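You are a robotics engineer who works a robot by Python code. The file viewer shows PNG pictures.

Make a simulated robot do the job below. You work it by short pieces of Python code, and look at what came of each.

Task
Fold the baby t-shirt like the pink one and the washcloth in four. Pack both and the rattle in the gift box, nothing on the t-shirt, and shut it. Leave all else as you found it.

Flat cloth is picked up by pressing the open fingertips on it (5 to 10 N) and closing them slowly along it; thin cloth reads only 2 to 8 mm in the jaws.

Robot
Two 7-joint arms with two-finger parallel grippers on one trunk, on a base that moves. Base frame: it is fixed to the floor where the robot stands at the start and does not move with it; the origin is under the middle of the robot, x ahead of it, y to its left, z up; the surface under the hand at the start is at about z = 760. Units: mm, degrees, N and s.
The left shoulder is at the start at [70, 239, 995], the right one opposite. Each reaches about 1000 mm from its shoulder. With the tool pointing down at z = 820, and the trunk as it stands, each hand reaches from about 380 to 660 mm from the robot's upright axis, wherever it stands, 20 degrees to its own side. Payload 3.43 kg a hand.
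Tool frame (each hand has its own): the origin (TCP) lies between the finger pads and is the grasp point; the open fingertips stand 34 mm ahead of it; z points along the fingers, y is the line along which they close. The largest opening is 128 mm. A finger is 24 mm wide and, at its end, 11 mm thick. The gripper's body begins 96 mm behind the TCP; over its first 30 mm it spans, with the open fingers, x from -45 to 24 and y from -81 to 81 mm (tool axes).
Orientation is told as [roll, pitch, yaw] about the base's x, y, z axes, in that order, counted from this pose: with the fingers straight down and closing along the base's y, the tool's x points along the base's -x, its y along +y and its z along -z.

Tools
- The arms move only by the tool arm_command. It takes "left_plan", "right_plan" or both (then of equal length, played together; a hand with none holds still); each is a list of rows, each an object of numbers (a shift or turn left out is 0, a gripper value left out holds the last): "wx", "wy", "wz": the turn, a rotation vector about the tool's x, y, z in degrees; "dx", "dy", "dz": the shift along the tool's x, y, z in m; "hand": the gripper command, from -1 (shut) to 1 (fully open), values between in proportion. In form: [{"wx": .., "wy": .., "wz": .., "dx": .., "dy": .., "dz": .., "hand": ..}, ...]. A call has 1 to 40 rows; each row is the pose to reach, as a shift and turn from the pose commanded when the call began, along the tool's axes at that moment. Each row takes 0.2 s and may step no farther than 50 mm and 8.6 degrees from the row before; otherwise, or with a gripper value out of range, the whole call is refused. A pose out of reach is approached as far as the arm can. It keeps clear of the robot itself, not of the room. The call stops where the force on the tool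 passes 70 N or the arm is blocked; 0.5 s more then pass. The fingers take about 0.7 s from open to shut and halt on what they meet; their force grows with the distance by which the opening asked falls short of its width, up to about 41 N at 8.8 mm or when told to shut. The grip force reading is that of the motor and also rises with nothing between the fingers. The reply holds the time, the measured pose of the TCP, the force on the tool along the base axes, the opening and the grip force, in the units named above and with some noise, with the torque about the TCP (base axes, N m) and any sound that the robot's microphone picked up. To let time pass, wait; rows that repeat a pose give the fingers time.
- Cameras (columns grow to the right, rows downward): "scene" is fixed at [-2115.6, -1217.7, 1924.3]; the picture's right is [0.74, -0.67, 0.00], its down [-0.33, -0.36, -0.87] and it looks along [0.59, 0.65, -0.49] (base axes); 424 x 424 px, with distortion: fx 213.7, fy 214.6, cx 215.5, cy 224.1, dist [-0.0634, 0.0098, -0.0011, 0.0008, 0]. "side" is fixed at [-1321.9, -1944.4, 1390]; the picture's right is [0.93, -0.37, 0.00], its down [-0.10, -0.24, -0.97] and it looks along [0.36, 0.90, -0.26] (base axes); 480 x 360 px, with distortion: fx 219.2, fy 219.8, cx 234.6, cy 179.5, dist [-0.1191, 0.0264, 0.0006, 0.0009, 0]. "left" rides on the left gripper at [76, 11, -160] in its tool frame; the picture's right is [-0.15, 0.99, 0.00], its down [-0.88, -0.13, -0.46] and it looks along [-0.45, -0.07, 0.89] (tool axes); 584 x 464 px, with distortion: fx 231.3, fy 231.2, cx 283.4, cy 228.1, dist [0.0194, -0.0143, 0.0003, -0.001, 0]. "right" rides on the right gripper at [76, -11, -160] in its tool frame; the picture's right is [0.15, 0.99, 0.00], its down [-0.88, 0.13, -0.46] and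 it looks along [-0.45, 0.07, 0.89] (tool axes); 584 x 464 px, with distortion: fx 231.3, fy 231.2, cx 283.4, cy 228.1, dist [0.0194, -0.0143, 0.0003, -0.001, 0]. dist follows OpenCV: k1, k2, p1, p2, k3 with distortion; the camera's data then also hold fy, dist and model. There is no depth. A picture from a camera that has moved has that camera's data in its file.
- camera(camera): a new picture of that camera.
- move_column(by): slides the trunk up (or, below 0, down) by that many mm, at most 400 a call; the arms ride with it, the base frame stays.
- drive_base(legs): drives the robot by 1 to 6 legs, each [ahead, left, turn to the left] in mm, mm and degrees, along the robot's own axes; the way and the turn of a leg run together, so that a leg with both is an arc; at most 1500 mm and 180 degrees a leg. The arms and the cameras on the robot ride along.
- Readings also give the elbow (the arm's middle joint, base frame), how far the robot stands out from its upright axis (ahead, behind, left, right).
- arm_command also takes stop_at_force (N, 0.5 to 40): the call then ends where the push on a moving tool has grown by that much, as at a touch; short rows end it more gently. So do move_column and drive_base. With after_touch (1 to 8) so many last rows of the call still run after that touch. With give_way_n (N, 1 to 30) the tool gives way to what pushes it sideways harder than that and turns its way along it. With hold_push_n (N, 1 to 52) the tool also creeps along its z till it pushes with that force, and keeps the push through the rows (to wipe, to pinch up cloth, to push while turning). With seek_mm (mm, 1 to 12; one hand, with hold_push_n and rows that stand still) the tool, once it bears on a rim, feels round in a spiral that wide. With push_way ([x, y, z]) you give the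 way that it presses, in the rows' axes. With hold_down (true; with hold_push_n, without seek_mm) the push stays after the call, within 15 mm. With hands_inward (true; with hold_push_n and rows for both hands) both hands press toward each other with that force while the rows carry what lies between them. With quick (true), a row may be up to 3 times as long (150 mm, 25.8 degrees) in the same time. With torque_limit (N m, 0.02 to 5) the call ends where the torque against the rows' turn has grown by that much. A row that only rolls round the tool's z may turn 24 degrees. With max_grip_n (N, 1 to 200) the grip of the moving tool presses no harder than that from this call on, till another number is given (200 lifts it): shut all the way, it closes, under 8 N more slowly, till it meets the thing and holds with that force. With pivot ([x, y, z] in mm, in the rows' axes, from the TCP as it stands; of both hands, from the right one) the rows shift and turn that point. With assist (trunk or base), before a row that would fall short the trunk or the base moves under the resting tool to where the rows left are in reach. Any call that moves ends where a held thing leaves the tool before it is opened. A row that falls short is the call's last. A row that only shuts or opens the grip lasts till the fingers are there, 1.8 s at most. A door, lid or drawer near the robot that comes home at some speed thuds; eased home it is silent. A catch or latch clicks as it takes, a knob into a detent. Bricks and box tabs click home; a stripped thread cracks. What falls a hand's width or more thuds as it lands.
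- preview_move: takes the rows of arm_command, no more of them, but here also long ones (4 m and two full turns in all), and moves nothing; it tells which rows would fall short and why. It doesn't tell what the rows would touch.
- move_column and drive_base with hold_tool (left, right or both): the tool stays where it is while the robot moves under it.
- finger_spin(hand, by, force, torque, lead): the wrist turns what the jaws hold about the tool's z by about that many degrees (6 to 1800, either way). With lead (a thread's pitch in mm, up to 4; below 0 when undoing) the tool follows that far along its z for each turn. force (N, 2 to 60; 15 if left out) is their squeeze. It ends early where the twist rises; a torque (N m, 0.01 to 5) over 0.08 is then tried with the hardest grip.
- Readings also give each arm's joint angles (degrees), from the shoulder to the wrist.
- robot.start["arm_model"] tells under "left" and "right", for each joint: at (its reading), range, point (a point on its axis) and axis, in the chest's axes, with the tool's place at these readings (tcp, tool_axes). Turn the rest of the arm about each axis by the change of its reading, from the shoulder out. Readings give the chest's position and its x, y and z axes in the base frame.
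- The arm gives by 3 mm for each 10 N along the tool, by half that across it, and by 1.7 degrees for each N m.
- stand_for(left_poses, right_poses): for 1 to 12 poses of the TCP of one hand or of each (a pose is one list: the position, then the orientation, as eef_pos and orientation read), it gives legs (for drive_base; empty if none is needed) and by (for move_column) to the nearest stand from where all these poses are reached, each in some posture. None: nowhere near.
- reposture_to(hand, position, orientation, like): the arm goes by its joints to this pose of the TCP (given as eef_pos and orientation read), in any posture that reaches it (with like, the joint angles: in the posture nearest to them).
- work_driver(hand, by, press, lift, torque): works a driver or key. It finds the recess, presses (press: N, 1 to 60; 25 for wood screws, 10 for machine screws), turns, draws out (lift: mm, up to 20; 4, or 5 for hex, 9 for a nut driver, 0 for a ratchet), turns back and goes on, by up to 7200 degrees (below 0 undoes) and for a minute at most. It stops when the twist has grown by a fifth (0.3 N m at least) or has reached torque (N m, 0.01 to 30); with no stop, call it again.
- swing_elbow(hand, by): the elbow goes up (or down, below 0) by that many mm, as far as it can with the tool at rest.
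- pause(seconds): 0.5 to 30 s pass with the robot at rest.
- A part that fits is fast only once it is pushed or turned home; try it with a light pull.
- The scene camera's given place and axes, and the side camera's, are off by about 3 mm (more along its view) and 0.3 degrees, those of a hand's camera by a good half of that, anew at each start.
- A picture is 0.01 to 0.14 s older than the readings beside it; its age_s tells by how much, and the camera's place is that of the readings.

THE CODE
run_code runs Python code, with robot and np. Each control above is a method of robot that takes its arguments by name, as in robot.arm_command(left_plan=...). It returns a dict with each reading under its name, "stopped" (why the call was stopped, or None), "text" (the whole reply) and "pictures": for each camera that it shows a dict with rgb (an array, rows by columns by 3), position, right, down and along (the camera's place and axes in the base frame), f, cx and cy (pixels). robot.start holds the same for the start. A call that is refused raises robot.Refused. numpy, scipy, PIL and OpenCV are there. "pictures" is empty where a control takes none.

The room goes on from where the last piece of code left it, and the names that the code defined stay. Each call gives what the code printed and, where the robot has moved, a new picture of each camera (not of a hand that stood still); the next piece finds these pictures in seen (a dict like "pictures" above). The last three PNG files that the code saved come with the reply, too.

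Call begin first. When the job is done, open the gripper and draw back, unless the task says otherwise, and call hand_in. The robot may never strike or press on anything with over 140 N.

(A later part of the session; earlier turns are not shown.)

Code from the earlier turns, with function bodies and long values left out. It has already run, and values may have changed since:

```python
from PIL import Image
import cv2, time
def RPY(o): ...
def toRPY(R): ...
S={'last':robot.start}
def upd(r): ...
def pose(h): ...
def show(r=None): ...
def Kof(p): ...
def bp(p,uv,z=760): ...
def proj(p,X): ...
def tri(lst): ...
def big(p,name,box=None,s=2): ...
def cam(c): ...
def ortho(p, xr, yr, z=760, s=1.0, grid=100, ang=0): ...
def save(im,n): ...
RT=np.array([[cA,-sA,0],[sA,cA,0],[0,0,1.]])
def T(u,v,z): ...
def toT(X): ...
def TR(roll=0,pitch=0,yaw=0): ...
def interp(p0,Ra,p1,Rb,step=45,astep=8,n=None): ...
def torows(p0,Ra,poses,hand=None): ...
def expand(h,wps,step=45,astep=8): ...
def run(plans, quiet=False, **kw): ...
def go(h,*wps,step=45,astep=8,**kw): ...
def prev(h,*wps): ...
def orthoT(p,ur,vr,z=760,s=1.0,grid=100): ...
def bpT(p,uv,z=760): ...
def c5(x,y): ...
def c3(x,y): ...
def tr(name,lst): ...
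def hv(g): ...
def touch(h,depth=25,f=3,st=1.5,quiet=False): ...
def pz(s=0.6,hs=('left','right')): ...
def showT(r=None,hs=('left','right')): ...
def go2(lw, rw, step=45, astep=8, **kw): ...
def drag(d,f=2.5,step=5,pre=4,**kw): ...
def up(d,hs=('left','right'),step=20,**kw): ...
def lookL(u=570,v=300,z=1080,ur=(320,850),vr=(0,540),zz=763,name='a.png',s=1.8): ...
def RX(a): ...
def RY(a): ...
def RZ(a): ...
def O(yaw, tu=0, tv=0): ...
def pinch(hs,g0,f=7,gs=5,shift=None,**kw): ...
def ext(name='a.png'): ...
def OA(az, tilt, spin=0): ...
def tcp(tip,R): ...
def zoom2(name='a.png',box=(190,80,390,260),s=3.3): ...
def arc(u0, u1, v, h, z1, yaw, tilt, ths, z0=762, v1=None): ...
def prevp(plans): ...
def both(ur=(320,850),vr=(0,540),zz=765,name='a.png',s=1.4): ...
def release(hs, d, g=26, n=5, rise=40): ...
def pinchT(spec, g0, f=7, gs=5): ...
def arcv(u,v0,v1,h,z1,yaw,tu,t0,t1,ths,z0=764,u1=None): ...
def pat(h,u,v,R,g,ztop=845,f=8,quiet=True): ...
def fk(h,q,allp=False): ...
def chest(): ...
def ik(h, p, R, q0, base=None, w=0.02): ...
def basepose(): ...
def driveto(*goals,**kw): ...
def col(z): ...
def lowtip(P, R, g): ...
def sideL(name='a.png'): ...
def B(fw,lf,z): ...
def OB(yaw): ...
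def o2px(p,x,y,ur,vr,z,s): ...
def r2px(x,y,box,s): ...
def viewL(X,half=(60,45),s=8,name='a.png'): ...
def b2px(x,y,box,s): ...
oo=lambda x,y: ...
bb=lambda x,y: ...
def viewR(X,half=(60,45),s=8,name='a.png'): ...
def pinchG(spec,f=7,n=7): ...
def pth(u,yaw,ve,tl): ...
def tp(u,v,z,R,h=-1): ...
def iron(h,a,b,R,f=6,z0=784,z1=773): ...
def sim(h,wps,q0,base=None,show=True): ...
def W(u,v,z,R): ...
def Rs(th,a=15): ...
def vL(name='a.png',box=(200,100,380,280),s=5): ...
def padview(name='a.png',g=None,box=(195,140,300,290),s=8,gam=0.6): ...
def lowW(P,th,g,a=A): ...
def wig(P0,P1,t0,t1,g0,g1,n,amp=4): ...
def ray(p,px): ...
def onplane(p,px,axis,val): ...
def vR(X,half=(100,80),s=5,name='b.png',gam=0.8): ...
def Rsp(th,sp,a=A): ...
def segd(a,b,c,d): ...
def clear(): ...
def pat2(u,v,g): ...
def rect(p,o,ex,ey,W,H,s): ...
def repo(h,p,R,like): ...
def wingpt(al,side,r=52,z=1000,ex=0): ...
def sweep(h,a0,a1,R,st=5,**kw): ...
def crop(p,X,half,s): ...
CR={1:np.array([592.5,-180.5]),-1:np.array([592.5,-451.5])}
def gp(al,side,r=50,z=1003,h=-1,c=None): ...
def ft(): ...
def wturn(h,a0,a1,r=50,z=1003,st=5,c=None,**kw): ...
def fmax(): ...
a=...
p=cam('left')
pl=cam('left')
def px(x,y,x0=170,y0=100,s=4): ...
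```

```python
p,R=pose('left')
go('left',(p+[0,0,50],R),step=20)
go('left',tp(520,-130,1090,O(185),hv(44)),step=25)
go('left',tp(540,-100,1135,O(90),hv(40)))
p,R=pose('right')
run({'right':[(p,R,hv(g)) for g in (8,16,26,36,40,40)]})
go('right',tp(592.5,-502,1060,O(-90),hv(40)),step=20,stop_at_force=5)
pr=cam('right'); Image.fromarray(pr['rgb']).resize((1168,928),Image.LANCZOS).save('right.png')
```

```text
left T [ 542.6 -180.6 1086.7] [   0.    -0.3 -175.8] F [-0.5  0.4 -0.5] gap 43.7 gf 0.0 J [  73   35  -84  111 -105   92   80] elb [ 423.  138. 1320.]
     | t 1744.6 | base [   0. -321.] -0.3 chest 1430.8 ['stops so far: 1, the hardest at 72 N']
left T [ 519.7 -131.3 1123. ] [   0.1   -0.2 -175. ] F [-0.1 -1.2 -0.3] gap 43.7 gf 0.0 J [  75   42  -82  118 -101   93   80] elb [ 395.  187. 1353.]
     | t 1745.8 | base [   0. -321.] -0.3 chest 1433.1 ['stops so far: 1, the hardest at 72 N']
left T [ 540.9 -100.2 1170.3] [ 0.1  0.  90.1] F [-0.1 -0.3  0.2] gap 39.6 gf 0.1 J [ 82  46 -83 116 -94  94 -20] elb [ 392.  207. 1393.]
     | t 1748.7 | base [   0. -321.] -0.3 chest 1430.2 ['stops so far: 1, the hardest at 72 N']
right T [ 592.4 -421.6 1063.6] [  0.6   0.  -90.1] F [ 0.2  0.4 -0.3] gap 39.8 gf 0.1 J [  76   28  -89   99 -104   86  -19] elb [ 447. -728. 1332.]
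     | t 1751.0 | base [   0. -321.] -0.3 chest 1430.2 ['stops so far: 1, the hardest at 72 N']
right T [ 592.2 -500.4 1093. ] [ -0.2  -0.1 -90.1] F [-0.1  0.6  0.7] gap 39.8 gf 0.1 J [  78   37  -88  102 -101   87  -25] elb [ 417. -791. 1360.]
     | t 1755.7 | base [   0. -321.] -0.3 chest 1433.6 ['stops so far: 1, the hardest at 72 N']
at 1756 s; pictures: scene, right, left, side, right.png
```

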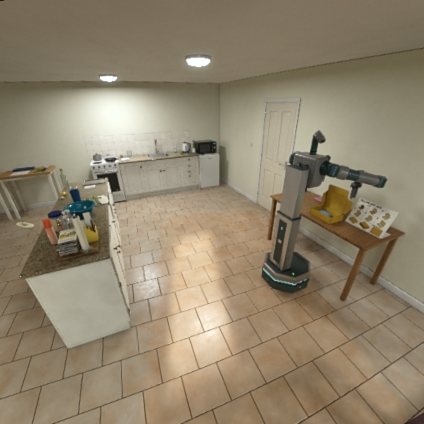

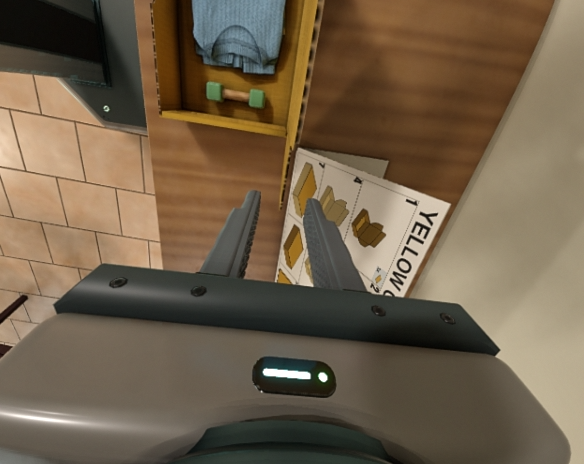

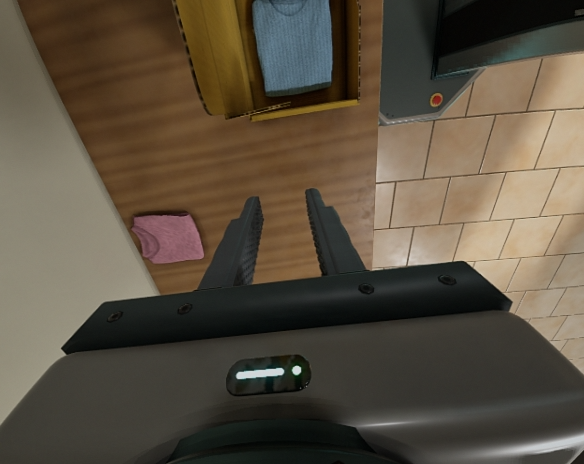

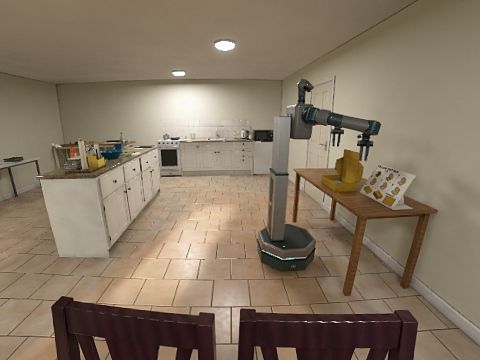

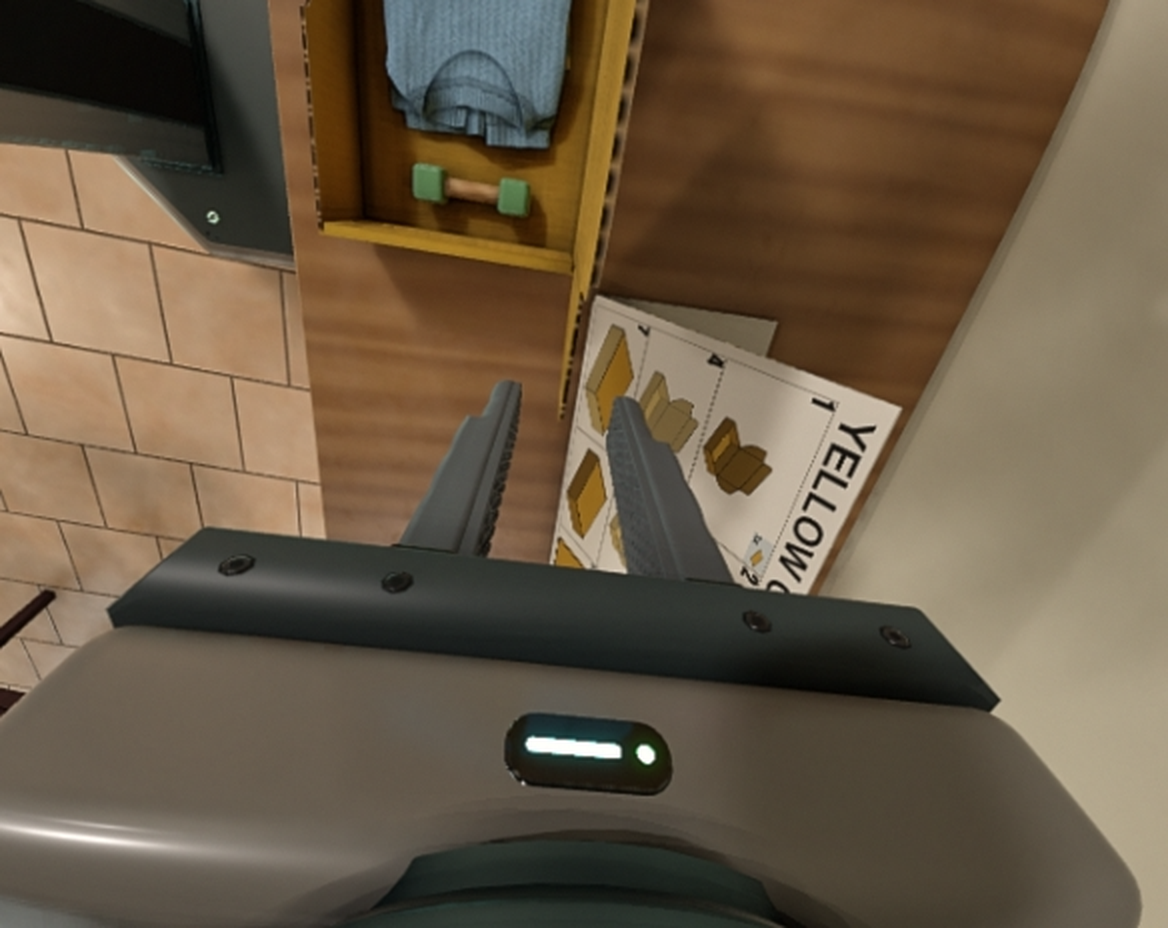

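```python
print('rwing tip',onplane(pr,(562/2,416/2),2,1015),'box corner',onplane(pr,(322/2,233/2),2,842),onplane(pr,(571/2,273/2),2,842))
q=sim('right',[gp(a,-1)[:2] for a in (0,45,90,135)],S['last']['right_joint angles'])
go('right',gp(0,-1,z=1004,h=hv(40)),step=10,stop_at_force=5)
go('left',tp(592.5,-150,1135,O(90),hv(40)),tp(592.5,-206,1135,O(90),hv(40)),step=20)
go('left',tp(592.5,-206,1030,O(90),hv(40)),step=10,stop_at_force=5)
pl=cam('left');pr=cam('right');save(np.hstack([pl['rgb'],pr['rgb']]),'a.png')
```

```text
rwing tip [ 593.18829648 -521.77935093 1015.        ] box corner [ 389.10975708 -464.06687323  842.        ] [ 590.27659601 -464.37362455  842.        ]
[ 592. -502. 1037.] [  73   36  -90   99 -105   82  -26] err 0.0 elb [ 417. -785. 1329.] wr [ 593. -501. 1273.]
[ 557. -487. 1037.] [  69   37  -87  106 -108   86   24] err 0.0 elb [ 408. -788. 1308.] wr [ 557. -487. 1273.]
[ 542. -452. 1037.] [  65   33  -82  107 -111   91   73] err 0.0 elb [ 412. -763. 1281.] wr [ 542. -452. 1273.]
[ 557. -416. 1037.] [  62   27  -76  103 -114   95  116] err 0.0 elb [ 421. -725. 1255.] wr [ 557. -416. 1273.]
right T [ 593.  -501.  1039.5] [ -0.3   0.2 -90.1] F [0.4 0.2 0.4] gap 39.8 gf 0.0 J [  73   36  -90  100 -105   82  -26] elb [ 412. -788. 1329.]
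     | t 1758.3 | base [   0. -321.] -0.3 chest 1433.6 ['stops so far: 1, the hardest at 72 N']
left T [ 591.8 -205.5 1169.6] [-0.3  0.1 89.8] F [ 0.7 -0.1  0.4] gap 39.6 gf 0.0 J [ 82  30 -83 103 -96  94 -18] elb [ 454.  108. 1386.]
     | t 1760.8 | base [   0. -321.] -0.3 chest 1431.9 ['stops so far: 1, the hardest at 72 N']
left T [ 592.3 -205.  1063. ] [-0.2  0.1 90. ] F [ 0.4  0.  -0.5] gap 39.6 gf 0.1 J [  75   29  -88  100 -104   86  -19] elb [ 448.  101. 1333.]
     | t 1765.5 | base [   0. -321.] -0.3 chest 1431.8 ['stops so far: 1, the hardest at 72 N']
at 1765 s; pictures: scene, right, left, side, a.png
```

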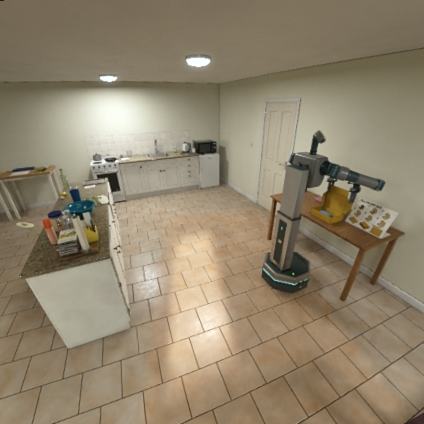

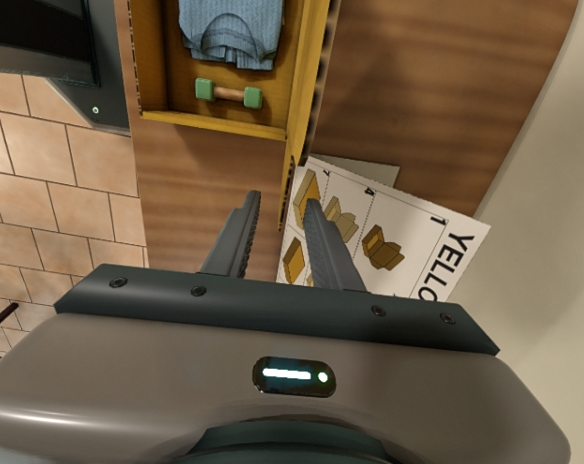

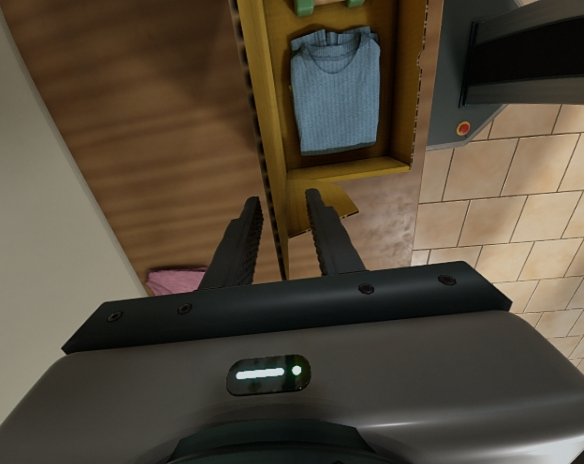

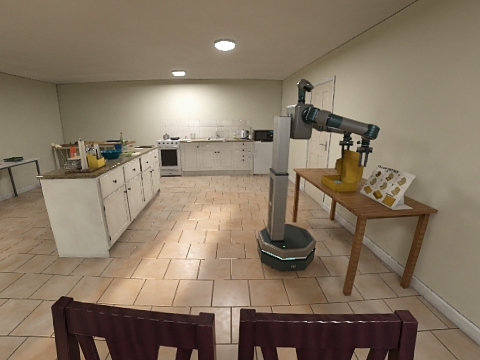

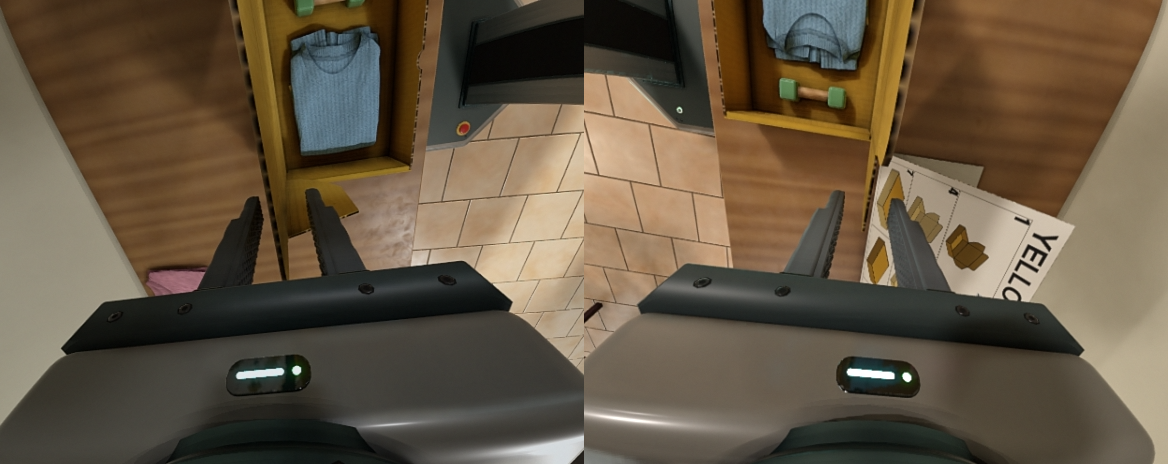

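```python
print('lwing',onplane(pl,(289,237),2,1040),onplane(pl,(358,212),2,1015))
run({'left':[tp(592.8,-205,1030,O(90),hv(g)) for g in (30,20,12,6,0,0,0,0)],
     'right':[gp(0,-1,z=1003,h=hv(g)) for g in (30,20,12,6,0,0,0,0)]})
ft()
a=0
for b in (15,30,45,60,75,90,105):
    rr=wturn('right',a,b,z=1003.5);a=b
    if rr['stopped'] or fmax()>10: break
pl=cam('left');pr=cam('right');save(np.hstack([pl['rgb'],pr['rgb']]),'a.png')
```

```text
lwing [ 589.35687769 -179.49152973 1040.        ] [ 520.78762502 -183.38893109 1015.        ]
left T [ 592.4 -206.4 1063.8] [ 0.1  0.  90. ] F [0.4 0.1 0.5] gap 2.5 gf 41.0 J [  75   29  -88   99 -104   86  -20] elb [ 444.  100. 1336.]
right T [ 593.2 -502.8 1037.8] [  0.3   0.1 -89.6] F [ 0.1 -1.1  0. ] gap 1.6 gf 40.6 J [  73   37  -90  100 -106   82  -26] elb [ 412. -787. 1330.]
     | t 1768.1 | base [   0. -321.] -0.3 chest 1431.8 ['stops so far: 1, the hardest at 72 N']
   left F [ 0.  -0.3 -0.2] M [-0.06 -0.09 -0.05] gap 2.5 p [ 592.4 -206.3 1063.8]
   right F [ 1.  -0.2 -0.1] M [ 0.02 -0.07 -0.1 ] gap 1.6 p [ 593.2 -502.6 1037.8]
-> 15 None
   left F [0.1 3.  0.2] M [ 0.02 -0.05 -0.06] gap 2.5 p [ 593.3 -205.  1064.7]
   right F [ 0.3 -3.1  2.1] M [ 0.26 -0.16  0.1 ] gap 1.6 p [ 578.  -498.8 1037.1]
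-> 30 None
   left F [1.3 2.3 0.2] M [0.   0.02 0.03] gap 2.4 p [ 593.5 -205.4 1064.7]
   right F [-0.7 -1.8  0.6] M [ 0.2  -0.11  0.14] gap 1.6 p [ 568.5 -494.8 1038.2]
-> 45 None
   left F [0.7 2.4 0.1] M [-0.   -0.03  0.04] gap 2.4 p [ 593.3 -205.3 1064.7]
   right F [-0.5 -2.3  2.5] M [ 0.21 -0.1   0.06] gap 1.6 p [ 555.2 -487.7 1037.6]
-> 60 None
   left F [ 1.2  3.1 -0.2] M [-0.02  0.    0.18] gap 2.4 p [ 593.1 -205.  1064.7]
   right F [-1.7 -3.2  4.7] M [ 0.03 -0.03  0.06] gap 1.6 p [ 550.9 -476.6 1037.7]
-> 75 None
   left F [ 1.2  1.7 -0.1] M [ 0.01 -0.06  0.11] gap 2.5 p [ 593.3 -205.3 1064.7]
   right F [-1.3 -1.3  2.8] M [-0.02  0.    0.06] gap 1.6 p [ 544.6 -461.8 1037.5]
-> 90 None
   left F [ 0.3 -2.8  0.1] M [ 0.06 -0.06  0.08] gap 2.5 p [ 592.9 -206.8 1065.4]
   right F [0.4 4.  2.5] M [-0.03 -0.26  0.31] gap 1.6 p [ 541.2 -451.9 1038.2]
-> 105 None
   left F [ 1.3 -3.3 -0.1] M [0.06 0.01 0.16] gap 2.7 p [ 592.8 -206.8 1065.4]
   right F [-2.1  4.4  4.1] M [ 0.03 -0.02  0.31] gap 1.6 p [ 544.  -437.8 1038.3]
at 1781 s; pictures: scene, right, left, side, a.png
```

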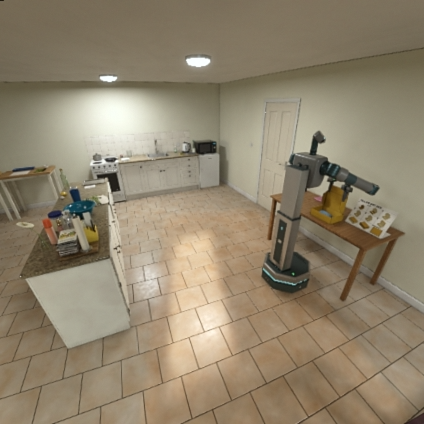

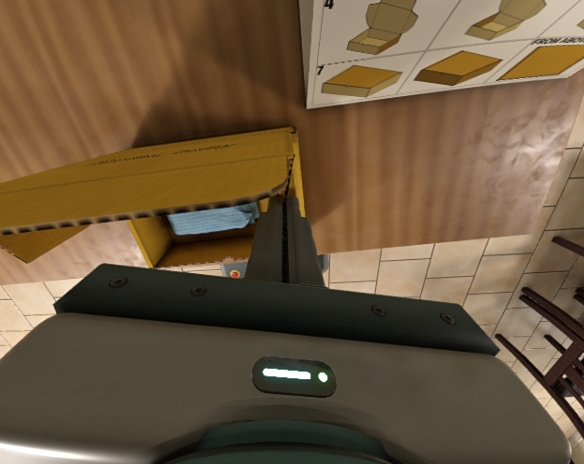

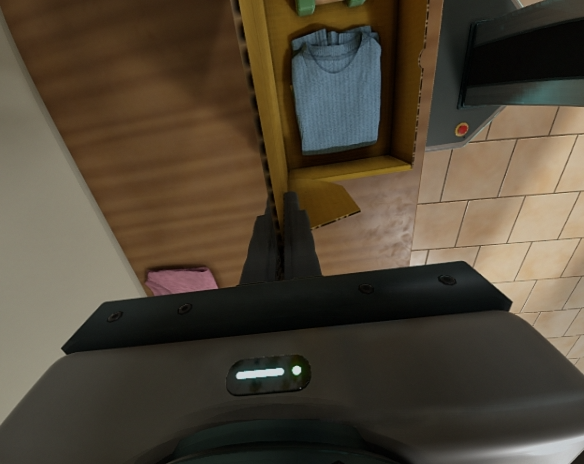

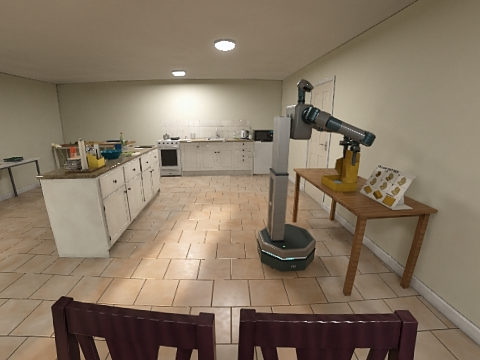

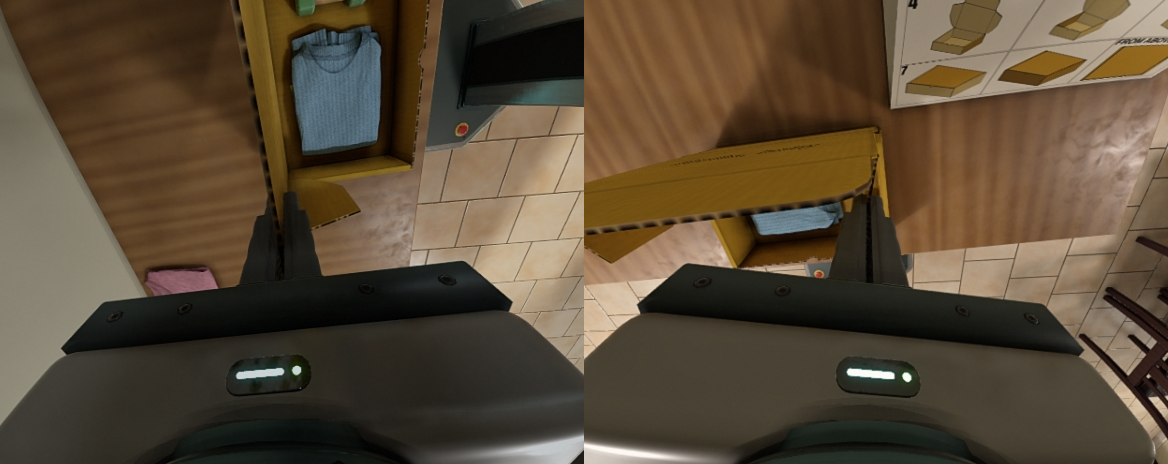

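```python
CR[-1]=np.array([592.0,-449.5])
a=105
for b in (115,125,133):
    rr=wturn('right',a,b,z=1004);a=b
    if rr['stopped'] or fmax()>14: break
upd(robot.pause(seconds=2))
wturn('right',a,110,z=1004);wturn('right',110,95,z=1004)
run({'right':[gp(95,-1,z=1004,h=hv(g)) for g in (8,16,26,36,44,44,44)]})
ft()
pr=cam('right'); Image.fromarray(pr['rgb'][100:320,170:400]).resize((920,880),Image.LANCZOS).save('right.png')
```

```text
-> 115 None
   left F [ 1.4 -2.8 -0.3] M [ 0.08 -0.04  0.18] gap 2.7 p [ 592.7 -206.7 1065.4]
   right F [-2.6  2.   7. ] M [-0.03 -0.04  0.14] gap 1.6 p [ 547.1 -429.2 1037.6]
-> 125 None
   left F [ 0.4 -2.9 -0. ] M [ 0.05 -0.07  0.19] gap 2.7 p [ 592.6 -206.8 1065.4]
   right F [-0.1  2.   4.5] M [-0.01 -0.03  0.23] gap 1.6 p [ 551.  -421.4 1036.3]
-> 133 None
   left F [ 0.7 -2.5  0.1] M [ 0.03 -0.05  0.07] gap 2.7 p [ 593.  -206.4 1065.4]
   right F [-0.8  2.4 -0.2] M [0.12 0.18 0.19] gap 1.6 p [ 556.5 -415.6 1038.8]
-> 110 None
   left F [-0.6 -1.9  0. ] M [ 0.03 -0.06  0.04] gap 2.3 p [ 592.6 -206.5 1065.4]
   right F [0.8 0.8 3.1] M [ 0.01 -0.05  0.07] gap 1.6 p [ 543.9 -432.5 1037.2]
-> 95 None
   left F [0.9 0.5 0.3] M [0.28 0.04 0.13] gap 2.3 p [ 592.7 -206.2 1063.3]
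   right F [-0.2 -0.7  0. ] M [-0.04 -0.07 -0.06] gap 1.6 p [ 543.3 -445.4 1036.9]
right T [ 541.8 -444.8 1038.6] [  0.1  -0.1 175.4] F [-0.7 -0.2  0.2] gap 43.9 gf 0.1 J [  66   32  -82  108 -111   92   78] elb [ 409. -760. 1277.]
     | t 1792.7 | base [   0. -321.] -0.3 chest 1430.7 ['stops so far: 1, the hardest at 72 N']
   left F [ 0.3 -0.1  0.1] M [ 0.04 -0.02  0.04] gap 2.0 p [ 592.6 -206.5 1063.3]
   right F [-0.1 -0.4 -0. ] M [0.   0.03 0.02] gap 43.9 p [ 541.8 -444.8 1038.6]
at 1793 s; pictures: scene, right, side, right.png
```

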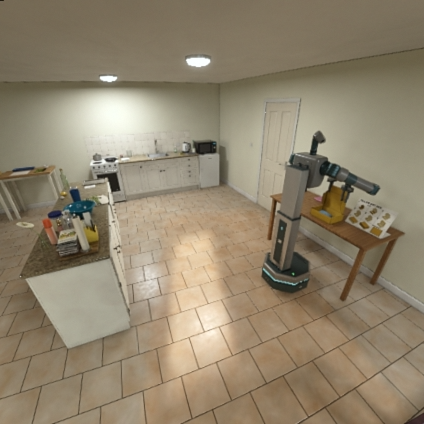

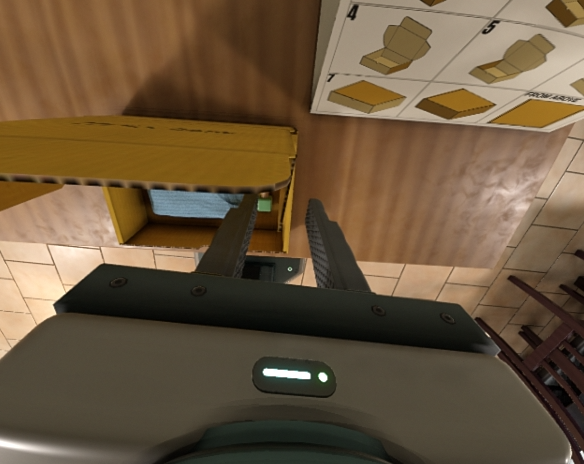

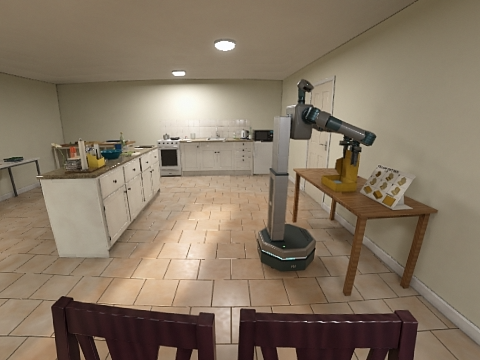

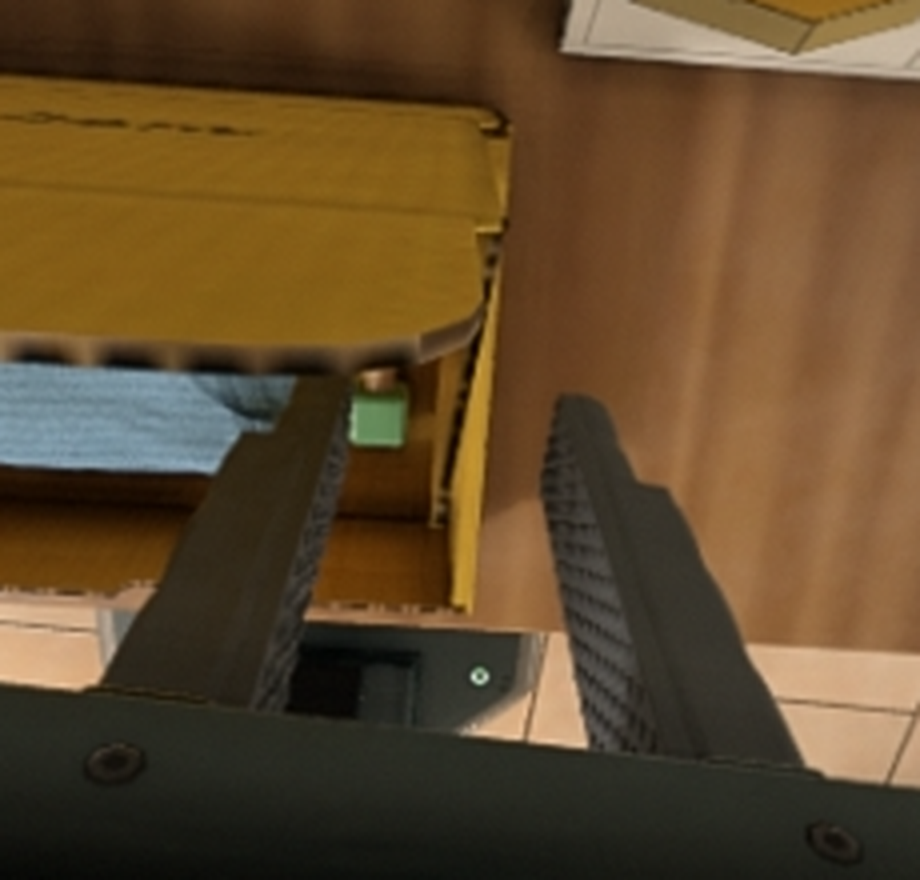

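```python
print('crease top',onplane(pr,px(492,240),2,1040), 'tip top',onplane(pr,px(438,527),2,1015))
print('lid corner',onplane(pr,px(503,230),2,1046),'flap corner',onplane(pr,px(474,228),2,1046))
print('wall outer back',onplane(pr,px(513,122),2,842),'wall outer front',onplane(pr,px(471,612),2,842),'inner front',onplane(pr,px(453,610),2,842))
p,R=pose('right')
go('right',(p+[0,0,50],R),step=20)
go('right',tp(520,-500,1090,O(-185),hv(44)),step=25)
go('right',tp(540,-530,1135,O(-90),hv(40)))
print(robot.start['arm_model']['left']['range'],robot.start['arm_model']['right']['range'])
```

```text
crease top [ 589.26719805 -448.39508191 1040.        ] tip top [ 521.05794916 -442.9750426  1015.        ]
lid corner [ 592.05284351 -449.70944903 1046.        ] flap corner [ 592.04579498 -445.04533932 1046.        ]
wall outer back [ 593.82020219 -462.64005395  842.        ] wall outer front [ 386.25765611 -463.36983606  842.        ] inner front [ 386.78682553 -455.06470953  842.        ]
right T [ 542.1 -445.1 1087.4] [  0.1   0.  175.4] F [-0.1 -0.9 -0.4] gap 43.9 gf 0.1 J [  70   33  -80  111 -106   95   80] elb [ 421. -761. 1306.]
     | t 1794.5 | base [   0. -321.] -0.3 chest 1429.3 ['stops so far: 1, the hardest at 72 N']
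right T [ 519.6 -499.  1125.3] [ -0.1   0.1 174.9] F [-0.3 -0.3 -0.4] gap 43.9 gf 0.1 J [  72   41  -77  118 -102   97   80] elb [ 396. -816. 1330.]
     | t 1795.6 | base [   0. -321.] -0.3 chest 1429.3 ['stops so far: 1, the hardest at 72 N']
right T [ 541.1 -530.9 1168.9] [ -0.4  -0.2 -90.3] F [0.1 0.1 0.3] gap 40.0 gf 0.1 J [ 79  44 -79 115 -96  96 -20] elb [ 391. -832. 1374.]
     | t 1798.5 | base [   0. -321.] -0.3 chest 1431.3 ['stops so far: 1, the hardest at 72 N']
[[-66.0, 170.0], [-23.0, 147.0], [-147.0, 147.0], [2.0, 144.0], [-164.0, 164.0], [-115.0, 115.0], [-172.0, 172.0]] [[-66.0, 170.0], [-23.0, 147.0], [-147.0, 147.0], [2.0, 144.0], [-164.0, 164.0], [-115.0, 115.0], [-172.0, 172.0]]
at 1799 s; pictures: scene, right, side
```

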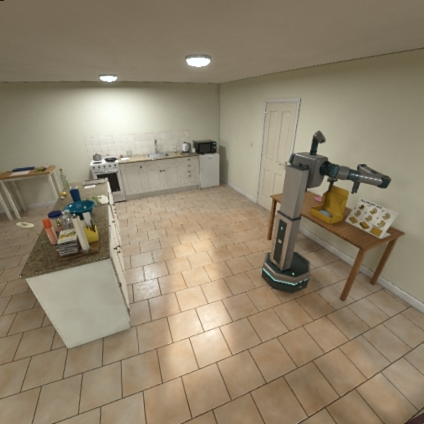

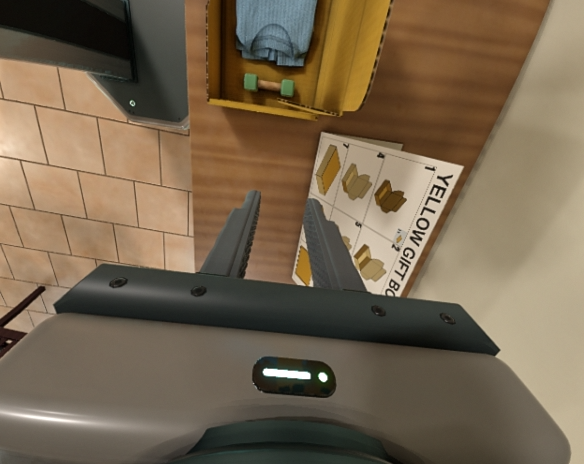

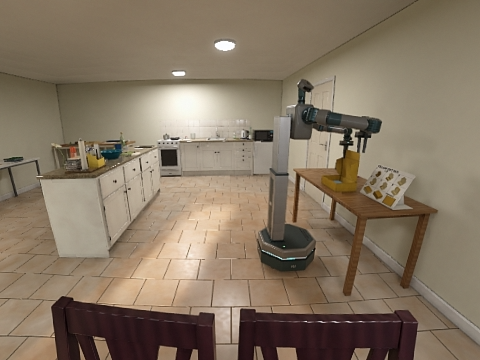

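```python
HG=np.array([592.5,848.]);LL=198.
def lidpose(phi,s,v,yaw=90,h=-1):
    # grip on lid plane, fingertip s from hinge, lid leaned forward by phi
    a=np.radians(phi);return tp(HG[0]-s*np.sin(a),v,HG[1]+s*np.cos(a),O(yaw,phi),h)
def flappose(th,v,r=35,phi=0,yaw=90,h=-1):
    a=np.radians(phi);b=np.radians(phi+th)
    return tp(HG[0]-LL*np.sin(a)-r*np.sin(b),v,HG[1]+LL*np.cos(a)+r*np.cos(b),O(yaw,phi+th),h)
q0=S['last']['left_joint angles']
print('lid tilt now');sim('left',[lidpose(a,182,-206)[:2] for a in (0,15,30,45,60)],q0)
for base in [(-150,-321,0,1430),(-200,-450,0,1430),(-150,-500,0,1430),(-200,-450,0,1300),(-150,-550,0,1300)]:
    print(base);sim('left',[flappose(a,-250)[:2] for a in (0,30,60,90,110,120)],q0,base)
```

```text
lid tilt now
[ 592. -206. 1064.] [  75   29  -89   98 -104   86  -20] err 0.0 elb [ 449.   99. 1330.] wr [ 592. -206. 1300.]
[ 537. -206. 1057.] [  71   33  -91  119 -124   87   -2] err 0.0 elb [ 427.  128. 1309.] wr [ 476. -206. 1285.]
[ 484. -206. 1035.] [  64   33  -98  133 -150   95   11] err 0.0 elb [ 407.  129. 1263.] wr [ 367. -206. 1239.]
[ 440. -206. 1001.] [  85    8 -147  136 -164   98   62] err 1.4 elb [ 493.  -41. 1364.] wr [ 273. -208. 1168.]
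[ 405. -206.  956.] [  72    2 -147  128 -164  115   65] err 35.3 elb [ 469.  -86. 1271.] wr [ 223. -245. 1101.]
(-150, -321, 0, 1430)
[ 592. -250. 1115.] [ 81  12 -85  60 -99  88 -42] err 0.0 elb [ 342.  -23. 1367.] wr [ 592. -250. 1351.]
[ 558. -250. 1106.] [  76   24  -90   97 -132   79  -13] err 0.0 elb [ 315.   63. 1336.] wr [ 440. -250. 1310.]
[ 533. -250. 1080.] [  95   11 -138  110 -164   77   45] err 0.1 elb [ 346.  -16. 1443.] wr [ 328. -250. 1199.]
[ 524. -250. 1046.] [  85   -4 -147   98 -164  104   60] err 53.2 elb [ 343. -129. 1368.] wr [ 294. -313. 1088.]
[ 528. -250. 1022.] [  76   -9 -147   82 -164  114   64] err 94.3 elb [ 322. -163. 1302.] wr [ 305. -353. 1022.]
[ 533. -250. 1012.] [  72  -11 -147   72 -164  115   67] err 115.5 elb [ 309. -177. 1274.] wr [ 324. -368.  995.]
(-200, -450, 0, 1430)
[ 592. -250. 1115.] [ 82  18 -84  48 -98  87 -60] err 0.0 elb [ 285. -110. 1373.] wr [ 592. -250. 1351.]
[ 558. -250. 1106.] [  75   35  -85   92 -129   71  -28] err 0.0 elb [ 228.   12. 1337.] wr [ 440. -250. 1310.]
[ 533. -250. 1080.] [ 102   20 -147  106 -164   61   45] err 19.6 elb [ 276.  -78. 1486.] wr [ 339. -269. 1215.]
[ 524. -250. 1046.] [  88    8 -147   96 -164   94   58] err 85.3 elb [ 297. -169. 1389.] wr [ 310. -352. 1105.]
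[ 528. -250. 1022.] [  77    1 -147   79 -164  107   67] err 120.0 elb [ 283. -216. 1310.] wr [ 323. -391. 1023.]
[ 533. -250. 1012.] [  72   -1 -147   67 -164  111   71] err 135.5 elb [ 269. -237. 1272.] wr [ 340. -404.  986.]
(-150, -500, 0, 1430)
[ 592. -250. 1115.] [ 80  30 -85  67 -98  88 -53] err 0.0 elb [ 304.  -74. 1370.] wr [ 592. -250. 1351.]
[ 558. -250. 1106.] [  73   44  -84  103 -130   72  -27] err 0.0 elb [ 236.   18. 1337.] wr [ 440. -250. 1310.]
[ 533. -250. 1080.] [  22   34  -27  115 -164   66  -55] err 30.6 elb [  83.  -33. 1103.] wr [ 343. -215. 1219.]
[ 524. -250. 1046.] [   1  -10   12  103 -139   19 -140] err 7.4 elb [ -39. -329. 1008.] wr [ 287. -250. 1046.]
[ 528. -250. 1022.] [   4   12  -15   82 -142  -30 -117] err 0.0 elb [ -18. -182. 1012.] wr [ 306. -250.  942.]
[ 533. -250. 1012.] [  10   12  -21   68 -148  -49 -109] err 0.0 elb [  23. -179. 1020.] wr [ 328. -250.  894.]
(-200, -450, 0, 1300)
[ 592. -250. 1115.] [ 91  18 -82  49 -95  97 -59] err 0.0 elb [ 288. -107. 1312.] wr [ 592. -250. 1351.]
[ 558. -250. 1106.] [  85   36  -81   95 -119   80  -31] err 0.0 elb [ 236.   17. 1275.] wr [ 440. -250. 1310.]
[ 533. -250. 1080.] [  73   43  -84  115 -162   74  -10] err 0.0 elb [ 192.   60. 1203.] wr [ 328. -250. 1199.]
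[ 524. -250. 1046.] [ 103   12 -147  111 -164   94   56] err 66.9 elb [ 288. -138. 1373.] wr [ 300. -331. 1095.]
[ 528. -250. 1022.] [  93    5 -147   99 -164  112   65] err 102.4 elb [ 300. -190. 1294.] wr [ 312. -375. 1012.]
[ 533. -250. 1012.] [  88    3 -147   90 -164  115   69] err 118.8 elb [ 299. -207. 1262.] wr [ 334. -389.  979.]
(-150, -550, 0, 1300)
[ 592. -250. 1115.] [ 90  34 -81  67 -94  98 -57] err 0.0 elb [ 295.  -97. 1305.] wr [ 592. -250. 1351.]
[ 558. -250. 1106.] [  83   50  -79  105 -117   79  -35] err 0.0 elb [ 217.    1. 1271.] wr [ 440. -250. 1310.]
[ 533. -250. 1080.] [  67   59  -79  124 -162   68  -13] err 0.0 elb [ 155.   40. 1208.] wr [ 328. -250. 1199.]
[ 524. -250. 1046.] [   8   -9   18  119 -154   41 -122] err 15.6 elb [  14. -366.  885.] wr [ 287. -250. 1046.]
[ 528. -250. 1022.] [   3    9    0  104 -143   -4 -119] err 0.0 elb [ -26. -243.  879.] wr [ 306. -250.  942.]
[ 533. -250. 1012.] [   5   15   -8   93 -147  -25 -111] err 0.0 elb [  -7. -206.  889.] wr [ 328. -250.  894.]
at 1799 s; pictures: none, as the robot has not moved
```

```python
def sidepose(th,phi=0,r=52,v=-213,sg=1,h=-1,side=1):
    a=np.radians(phi);b=np.radians(phi+th)
    f=np.array([-np.sin(b),0,np.cos(b)]);x=sg*f;z=np.array([0,-side*1.,0]);y=np.cross(z,x)
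    R=RT@np.stack([x,y,z],1)
    return tp(HG[0]-LL*np.sin(a)+r*f[0],v,HG[1]+LL*np.cos(a)+r*f[2],R,h)
for sg in (1,-1):
  for base in [None,(0,-321,0,1250)]:
    print(sg,base)
    p0=tp(592,-120,1135,O(90 if sg<0 else -90))
    sim('left',[p0[:2],sidepose(0,0,v=-150,sg=sg)[:2]]+[sidepose(t,ph,sg=sg)[:2] for t,ph in ((0,0),(38,38),(88,38),(88,50))],q0 if sg<0 else np.r_[q0[:6],-160],base)
```

```text
1 None
[ 592. -120. 1169.] [ 124   23 -147  119  -98   41 -172] err 62.5 elb [ 418.   71. 1634.] wr [ 513. -138. 1386.]
[ 593. -116. 1098.] [  43   48  -63   75  -19   68 -109] err 74.0 elb [ 291.  220. 1213.] wr [ 593.  120. 1098.]
[ 592. -179. 1098.] [  43   44  -64   79  -21   60 -107] err 0.0 elb [ 304.  200. 1201.] wr [ 593.   57. 1098.]
[ 420. -179. 1017.] [   1   36  -21   97  -54   68 -172] err 0.0 elb [ 105.  163. 1077.] wr [ 420.   57. 1017.]
[ 429. -179.  973.] [  52   50 -112   89 -162  -54 -102] err 89.3 elb [ 301.  228. 1236.] wr [428.  57. 973.]
[ 406. -179.  937.] [  46   48 -110   85 -164  -56 -116] err 0.0 elb [ 286.  219. 1208.] wr [406.  57. 937.]
1 (0, -321, 0, 1250)
[ 592. -120. 1169.] [  91   34  -66  112  -87  115 -172] err 90.8 elb [ 441.  138. 1268.] wr [ 526. -160. 1401.]
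[ 593. -116. 1098.] [  77   60  -96   93    3   57 -109] err 74.0 elb [ 308.  275. 1194.] wr [ 593.  120. 1098.]
[ 592. -179. 1098.] [  77   55  -95   97    4   49 -109] err 0.0 elb [ 333.  255. 1187.] wr [ 593.   57. 1098.]
[ 420. -179. 1017.] [  23   63  -48  121  -28   42 -172] err 0.0 elb [ 178.  290. 1058.] wr [ 420.   57. 1017.]
[ 429. -179.  973.] [   9   -3   26  118  -82  115 -172] err 27.2 elb [166. -85. 831.] wr [424.  57. 997.]
[ 406. -179.  937.] [   5   -1   25  123  -82  115 -172] err 77.8 elb [141. -73. 826.] wr [ 398.   55. 1006.]
-1 None
[ 592. -120. 1169.] [ 83  40 -84 105 -95  93 -25] err 0.0 elb [ 419.  170. 1390.] wr [ 592. -120. 1405.]
[ 593. -116. 1098.] [  70   49 -112   75 -164  -67 -134] err 0.0 elb [ 354.  223. 1314.] wr [ 592.  120. 1098.]
[ 592. -179. 1098.] [  70   45 -111   79 -162  -59 -135] err 0.0 elb [ 370.  204. 1307.] wr [ 592.   57. 1098.]
[ 420. -179. 1017.] [  77   50 -127  100 -164  -43 -172] err 184.1 elb [ 356.  231. 1344.] wr [ 492.   38. 1101.]
[ 429. -179.  973.] [  97   -2 -147  142 -164   81 -172] err 306.2 elb [ 498. -112. 1457.] wr [ 273. -229. 1233.]
[ 406. -179.  937.] [  90   -7 -147  142 -164   95 -172] err 324.8 elb [ 492. -151. 1400.] wr [ 231. -245. 1207.]
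-1 (0, -321, 0, 1250)
[ 592. -120. 1169.] [ 97  37 -76 100 -81 107 -25] err 0.0 elb [ 426.  156. 1303.] wr [ 592. -120. 1405.]
[ 593. -116. 1098.] [  91   58 -117   93 -164  -59 -120] err 0.0 elb [ 324.  268. 1241.] wr [ 592.  120. 1098.]
[ 592. -179. 1098.] [  90   53 -115   97 -161  -51 -122] err 0.0 elb [ 350.  247. 1237.] wr [ 592.   57. 1098.]
[ 420. -179. 1017.] [ 103   62 -133  125 -164  -31 -172] err 133.2 elb [ 292.  288. 1278.] wr [ 450.   40. 1109.]
[ 429. -179.  973.] [ 130   23 -147  144 -164   28 -172] err 274.6 elb [ 396.   70. 1487.] wr [ 374. -141. 1224.]
[ 406. -179.  937.] [ 111  -11 -147  144 -164   81 -172] err 297.3 elb [ 470. -180. 1374.] wr [ 283. -251. 1101.]
at 1799 s; pictures: none, as the robot has not moved
```

```python
path=[tp(592,-206,1135,O(90)),tp(592,-60,1135,O(90)),tp(600,40,1120,O(90)),tp(595,-40,1098,O(90,0,-45)),sidepose(0,0,v=-140,sg=-1)]
q=sim('left',[w[:2] for w in path]+[sidepose(t,ph,sg=-1)[:2] for t,ph in ((0,0),(20,20),(38,38),(88,38),(88,50))],q0)
```

```text
[ 592. -206. 1169.] [ 83  30 -84 102 -96  94 -18] err 0.0 elb [ 457.  104. 1387.] wr [ 592. -206. 1405.]
[ 592.  -60. 1169.] [ 83  46 -83 105 -95  93 -32] err 0.0 elb [ 388.  209. 1393.] wr [ 592.  -60. 1405.]
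[ 600.   40. 1154.] [ 81  55 -83 100 -95  90 -45] err 0.0 elb [ 339.  255. 1392.] wr [ 600.   40. 1390.]
[ 595.  -16. 1122.] [ 61  61 -70  90 -61  67 -73] err 0.0 elb [ 285.  280. 1327.] wr [ 595.  151. 1289.]
[ 593. -106. 1098.] [  70   49 -113   74 -164  -68 -134] err 82.5 elb [ 352.  226. 1315.] wr [ 592.  130. 1098.]
[ 592. -179. 1098.] [  70   45 -112   79 -162  -59 -135] err 0.0 elb [ 371.  203. 1307.] wr [ 592.   57. 1098.]
[ 491. -179. 1074.] [  67   52 -114   94 -164  -51 -172] err 37.5 elb [ 330.  242. 1308.] wr [ 507.   56. 1087.]
[ 420. -179. 1017.] [  77   50 -127  100 -164  -43 -172] err 184.1 elb [ 356.  231. 1344.] wr [ 492.   38. 1101.]
[ 429. -179.  973.] [  97   -2 -147  142 -164   81 -172] err 306.2 elb [ 498. -112. 1457.] wr [ 273. -229. 1233.]
[ 406. -179.  937.] [  90   -7 -147  142 -164   95 -172] err 324.8 elb [ 492. -151. 1400.] wr [ 231. -245. 1207.]
at 1799 s; pictures: none, as the robot has not moved
```

```python
def sideR(b,sg=-1,side=1): return sidepose(b,0,sg=sg,side=side)[1]
path=[tp(592,-60,1135,O(90),hv(40)),tp(600,0,1120,O(90),hv(40)),tp(595,-60,1098,O(90,0,-45),hv(40)),tp(592.5,-120,1098,sideR(0,1),hv(40)),
      tp(592.5,-120,1098,sideR(-90,1),hv(40)),tp(592.5,-120,1098,sideR(0,-1),hv(40))]
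q=sim('left',[w[:2] for w in path]+[sidepose(t,ph,sg=-1)[:2] for t,ph in ((0,0),(20,20),(38,38),(88,38),(88,50))],q0)
p,R=pose('left')
run({'left':[(p,R,hv(g)) for g in (8,16,26,36,40,40)]})
go('left',tp(592.5,-130,1075,O(90),hv(40)),step=20,stop_at_force=6)
go('left',*path)
```

```text
[ 592.  -60. 1169.] [ 83  46 -83 105 -95  93 -32] err 0.0 elb [ 388.  209. 1393.] wr [ 592.  -60. 1405.]
[ 600.   -0. 1154.] [ 81  52 -84 102 -96  91 -40] err 0.0 elb [ 359.  238. 1389.] wr [ 600.   -0. 1390.]
[ 595.  -36. 1122.] [ 61  59 -69  92 -63  66 -70] err 0.0 elb [ 291.  275. 1322.] wr [ 595.  131. 1289.]
[ 592.  -86. 1098.] [  37   47  -51   72  -27   74 -105] err 0.0 elb [ 276.  217. 1195.] wr [ 593.  150. 1098.]
[ 592.  -86. 1098.] [ 48  51 -72  72 -12  70 -24] err 0.0 elb [ 297.  233. 1239.] wr [ 592.  150. 1098.]
[ 592.  -86. 1098.] [ 59  52 -93  72   2  70  56] err 0.0 elb [ 321.  237. 1280.] wr [ 592.  150. 1098.]
[ 592. -179. 1098.] [ 59  47 -93  79   2  57  56] err 0.0 elb [ 343.  211. 1267.] wr [ 592.   57. 1098.]
[ 491. -179. 1074.] [ 45  54 -82  95  -6  49  14] err 0.0 elb [ 268.  251. 1238.] wr [ 491.   57. 1074.]
[ 420. -179. 1017.] [ 29  55 -73  97 -13  49 -25] err 0.0 elb [ 211.  253. 1196.] wr [ 420.   57. 1017.]
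[ 429. -179.  973.] [ 20  48 -61  89 -23  56 -70] err 0.0 elb [ 191.  223. 1148.] wr [429.  57. 973.]
[ 406. -179.  937.] [ 15  46 -58  85 -26  58 -84] err 0.0 elb [ 172.  209. 1127.] wr [406.  57. 937.]
left T [ 592.3 -206.4 1063.6] [ 0.4 -0.1 90.2] F [-0.8 -0.1  0.6] gap 39.8 gf 0.0 J [  75   29  -88   99 -104   86  -20] elb [ 446.  100. 1332.]
     | t 1800.7 | base [   0. -321.] -0.3 chest 1431.3 ['stops so far: 1, the hardest at 72 N']
left T [ 592.4 -131.1 1108.9] [ 0.   0.3 90.1] F [ 0.4  0.3 -0.1] gap 39.8 gf 0.2 J [  78   39  -86  104 -100   88  -25] elb [ 415.  162. 1357.]
     | t 1804.8 | base [   0. -321.] -0.3 chest 1431.0 ['stops so far: 1, the hardest at 72 N']
left T [ 594.1  -85.  1097.5] [  37.8  -89.7 -128.2] F [ 0.8 -0.5  0.9] gap 39.8 gf 0.0 J [ 61  52 -96  72   4  70  55] elb [ 321.  238. 1287.]
     | t 1814.7 | base [   0. -321.] -0.3 chest 1430.1 ['stops so far: 1, the hardest at 72 N']
at 1815 s; pictures: scene, left, side
```

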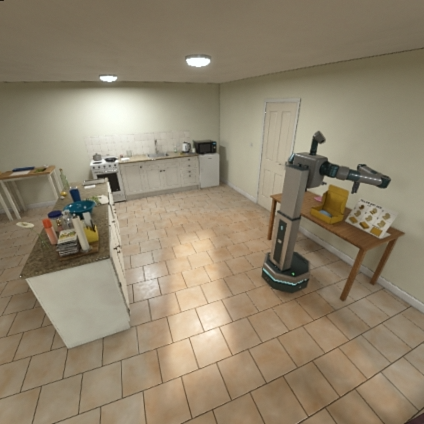

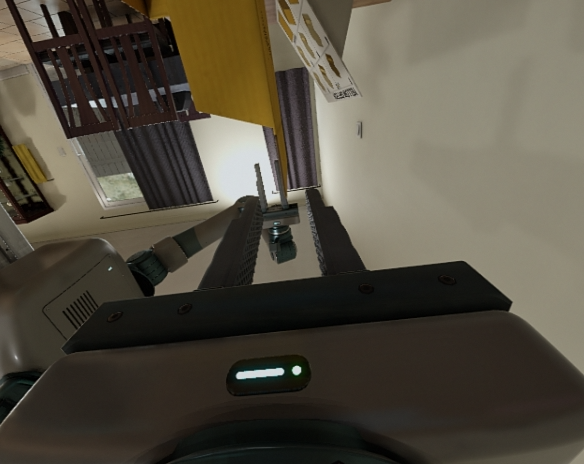

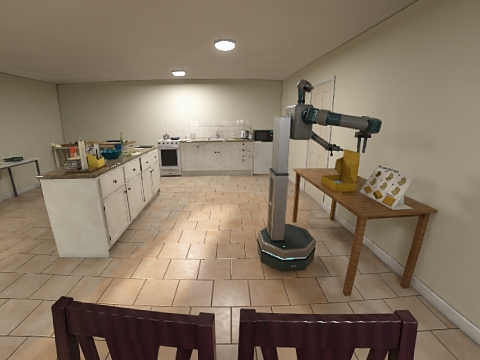

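```python
def sideview(p,v,ur=(360,660),zr=(750,1150),s=2.4,name=None,gam=0.7):
    im=rect(p,T(ur[0],v,zr[0]),T(1,0,0),np.array([0,0,1.]),ur[1]-ur[0],zr[1]-zr[0],s)
    im=np.ascontiguousarray((255*(im/255)**gam).astype(np.uint8))
    for u in range(int(np.ceil(ur[0]/50)*50),ur[1],50):
        x=int((u-ur[0])*s);cv2.line(im,(x,0),(x,12),(255,0,0),1);cv2.putText(im,str(u),(x+2,24),0,0.45,(255,0,0),1)
        for z in range(int(np.ceil(zr[0]/50)*50),zr[1],50):
            y=int((zr[1]-z)*s);cv2.drawMarker(im,(x,y),(0,255,255),cv2.MARKER_CROSS,7,1)
    for z in range(int(np.ceil(zr[0]/50)*50),zr[1],50):
        y=int((zr[1]-z)*s);cv2.putText(im,str(z),(2,y-2),0,0.45,(255,0,0),1)
    if name: save(im,name)
    return im
go('left',tp(592.5,-60,1040,sideR(0,-1),hv(40)))
pl=cam('left');sideview(pl,-178,name='a.png');
go('left',sidepose(0,0,r=54,v=-130,sg=-1,h=hv(40)))
```

```text
left T [ 590.2  -25.9 1041.8] [  38.8  -89.8 -128.6] F [-0.5  0.7 -0.1] gap 39.8 gf 0.1 J [ 56  48 -97  56   5  83  50] elb [ 322.  218. 1256.]
     | t 1815.7 | base [   0. -321.] -0.3 chest 1431.5 ['stops so far: 1, the hardest at 72 N']
left T [ 594.2  -96.5 1099. ] [-39.2 -89.9 -50.6] F [ 0.3 -0.6  0.1] gap 39.8 gf 0.1 J [ 61  52 -96  74   4  68  55] elb [ 322.  238. 1286.]
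     | t 1816.9 | base [   0. -321.] -0.3 chest 1431.5 ['stops so far: 1, the hardest at 72 N']
at 1817 s; pictures: scene, left, side, a.png
```

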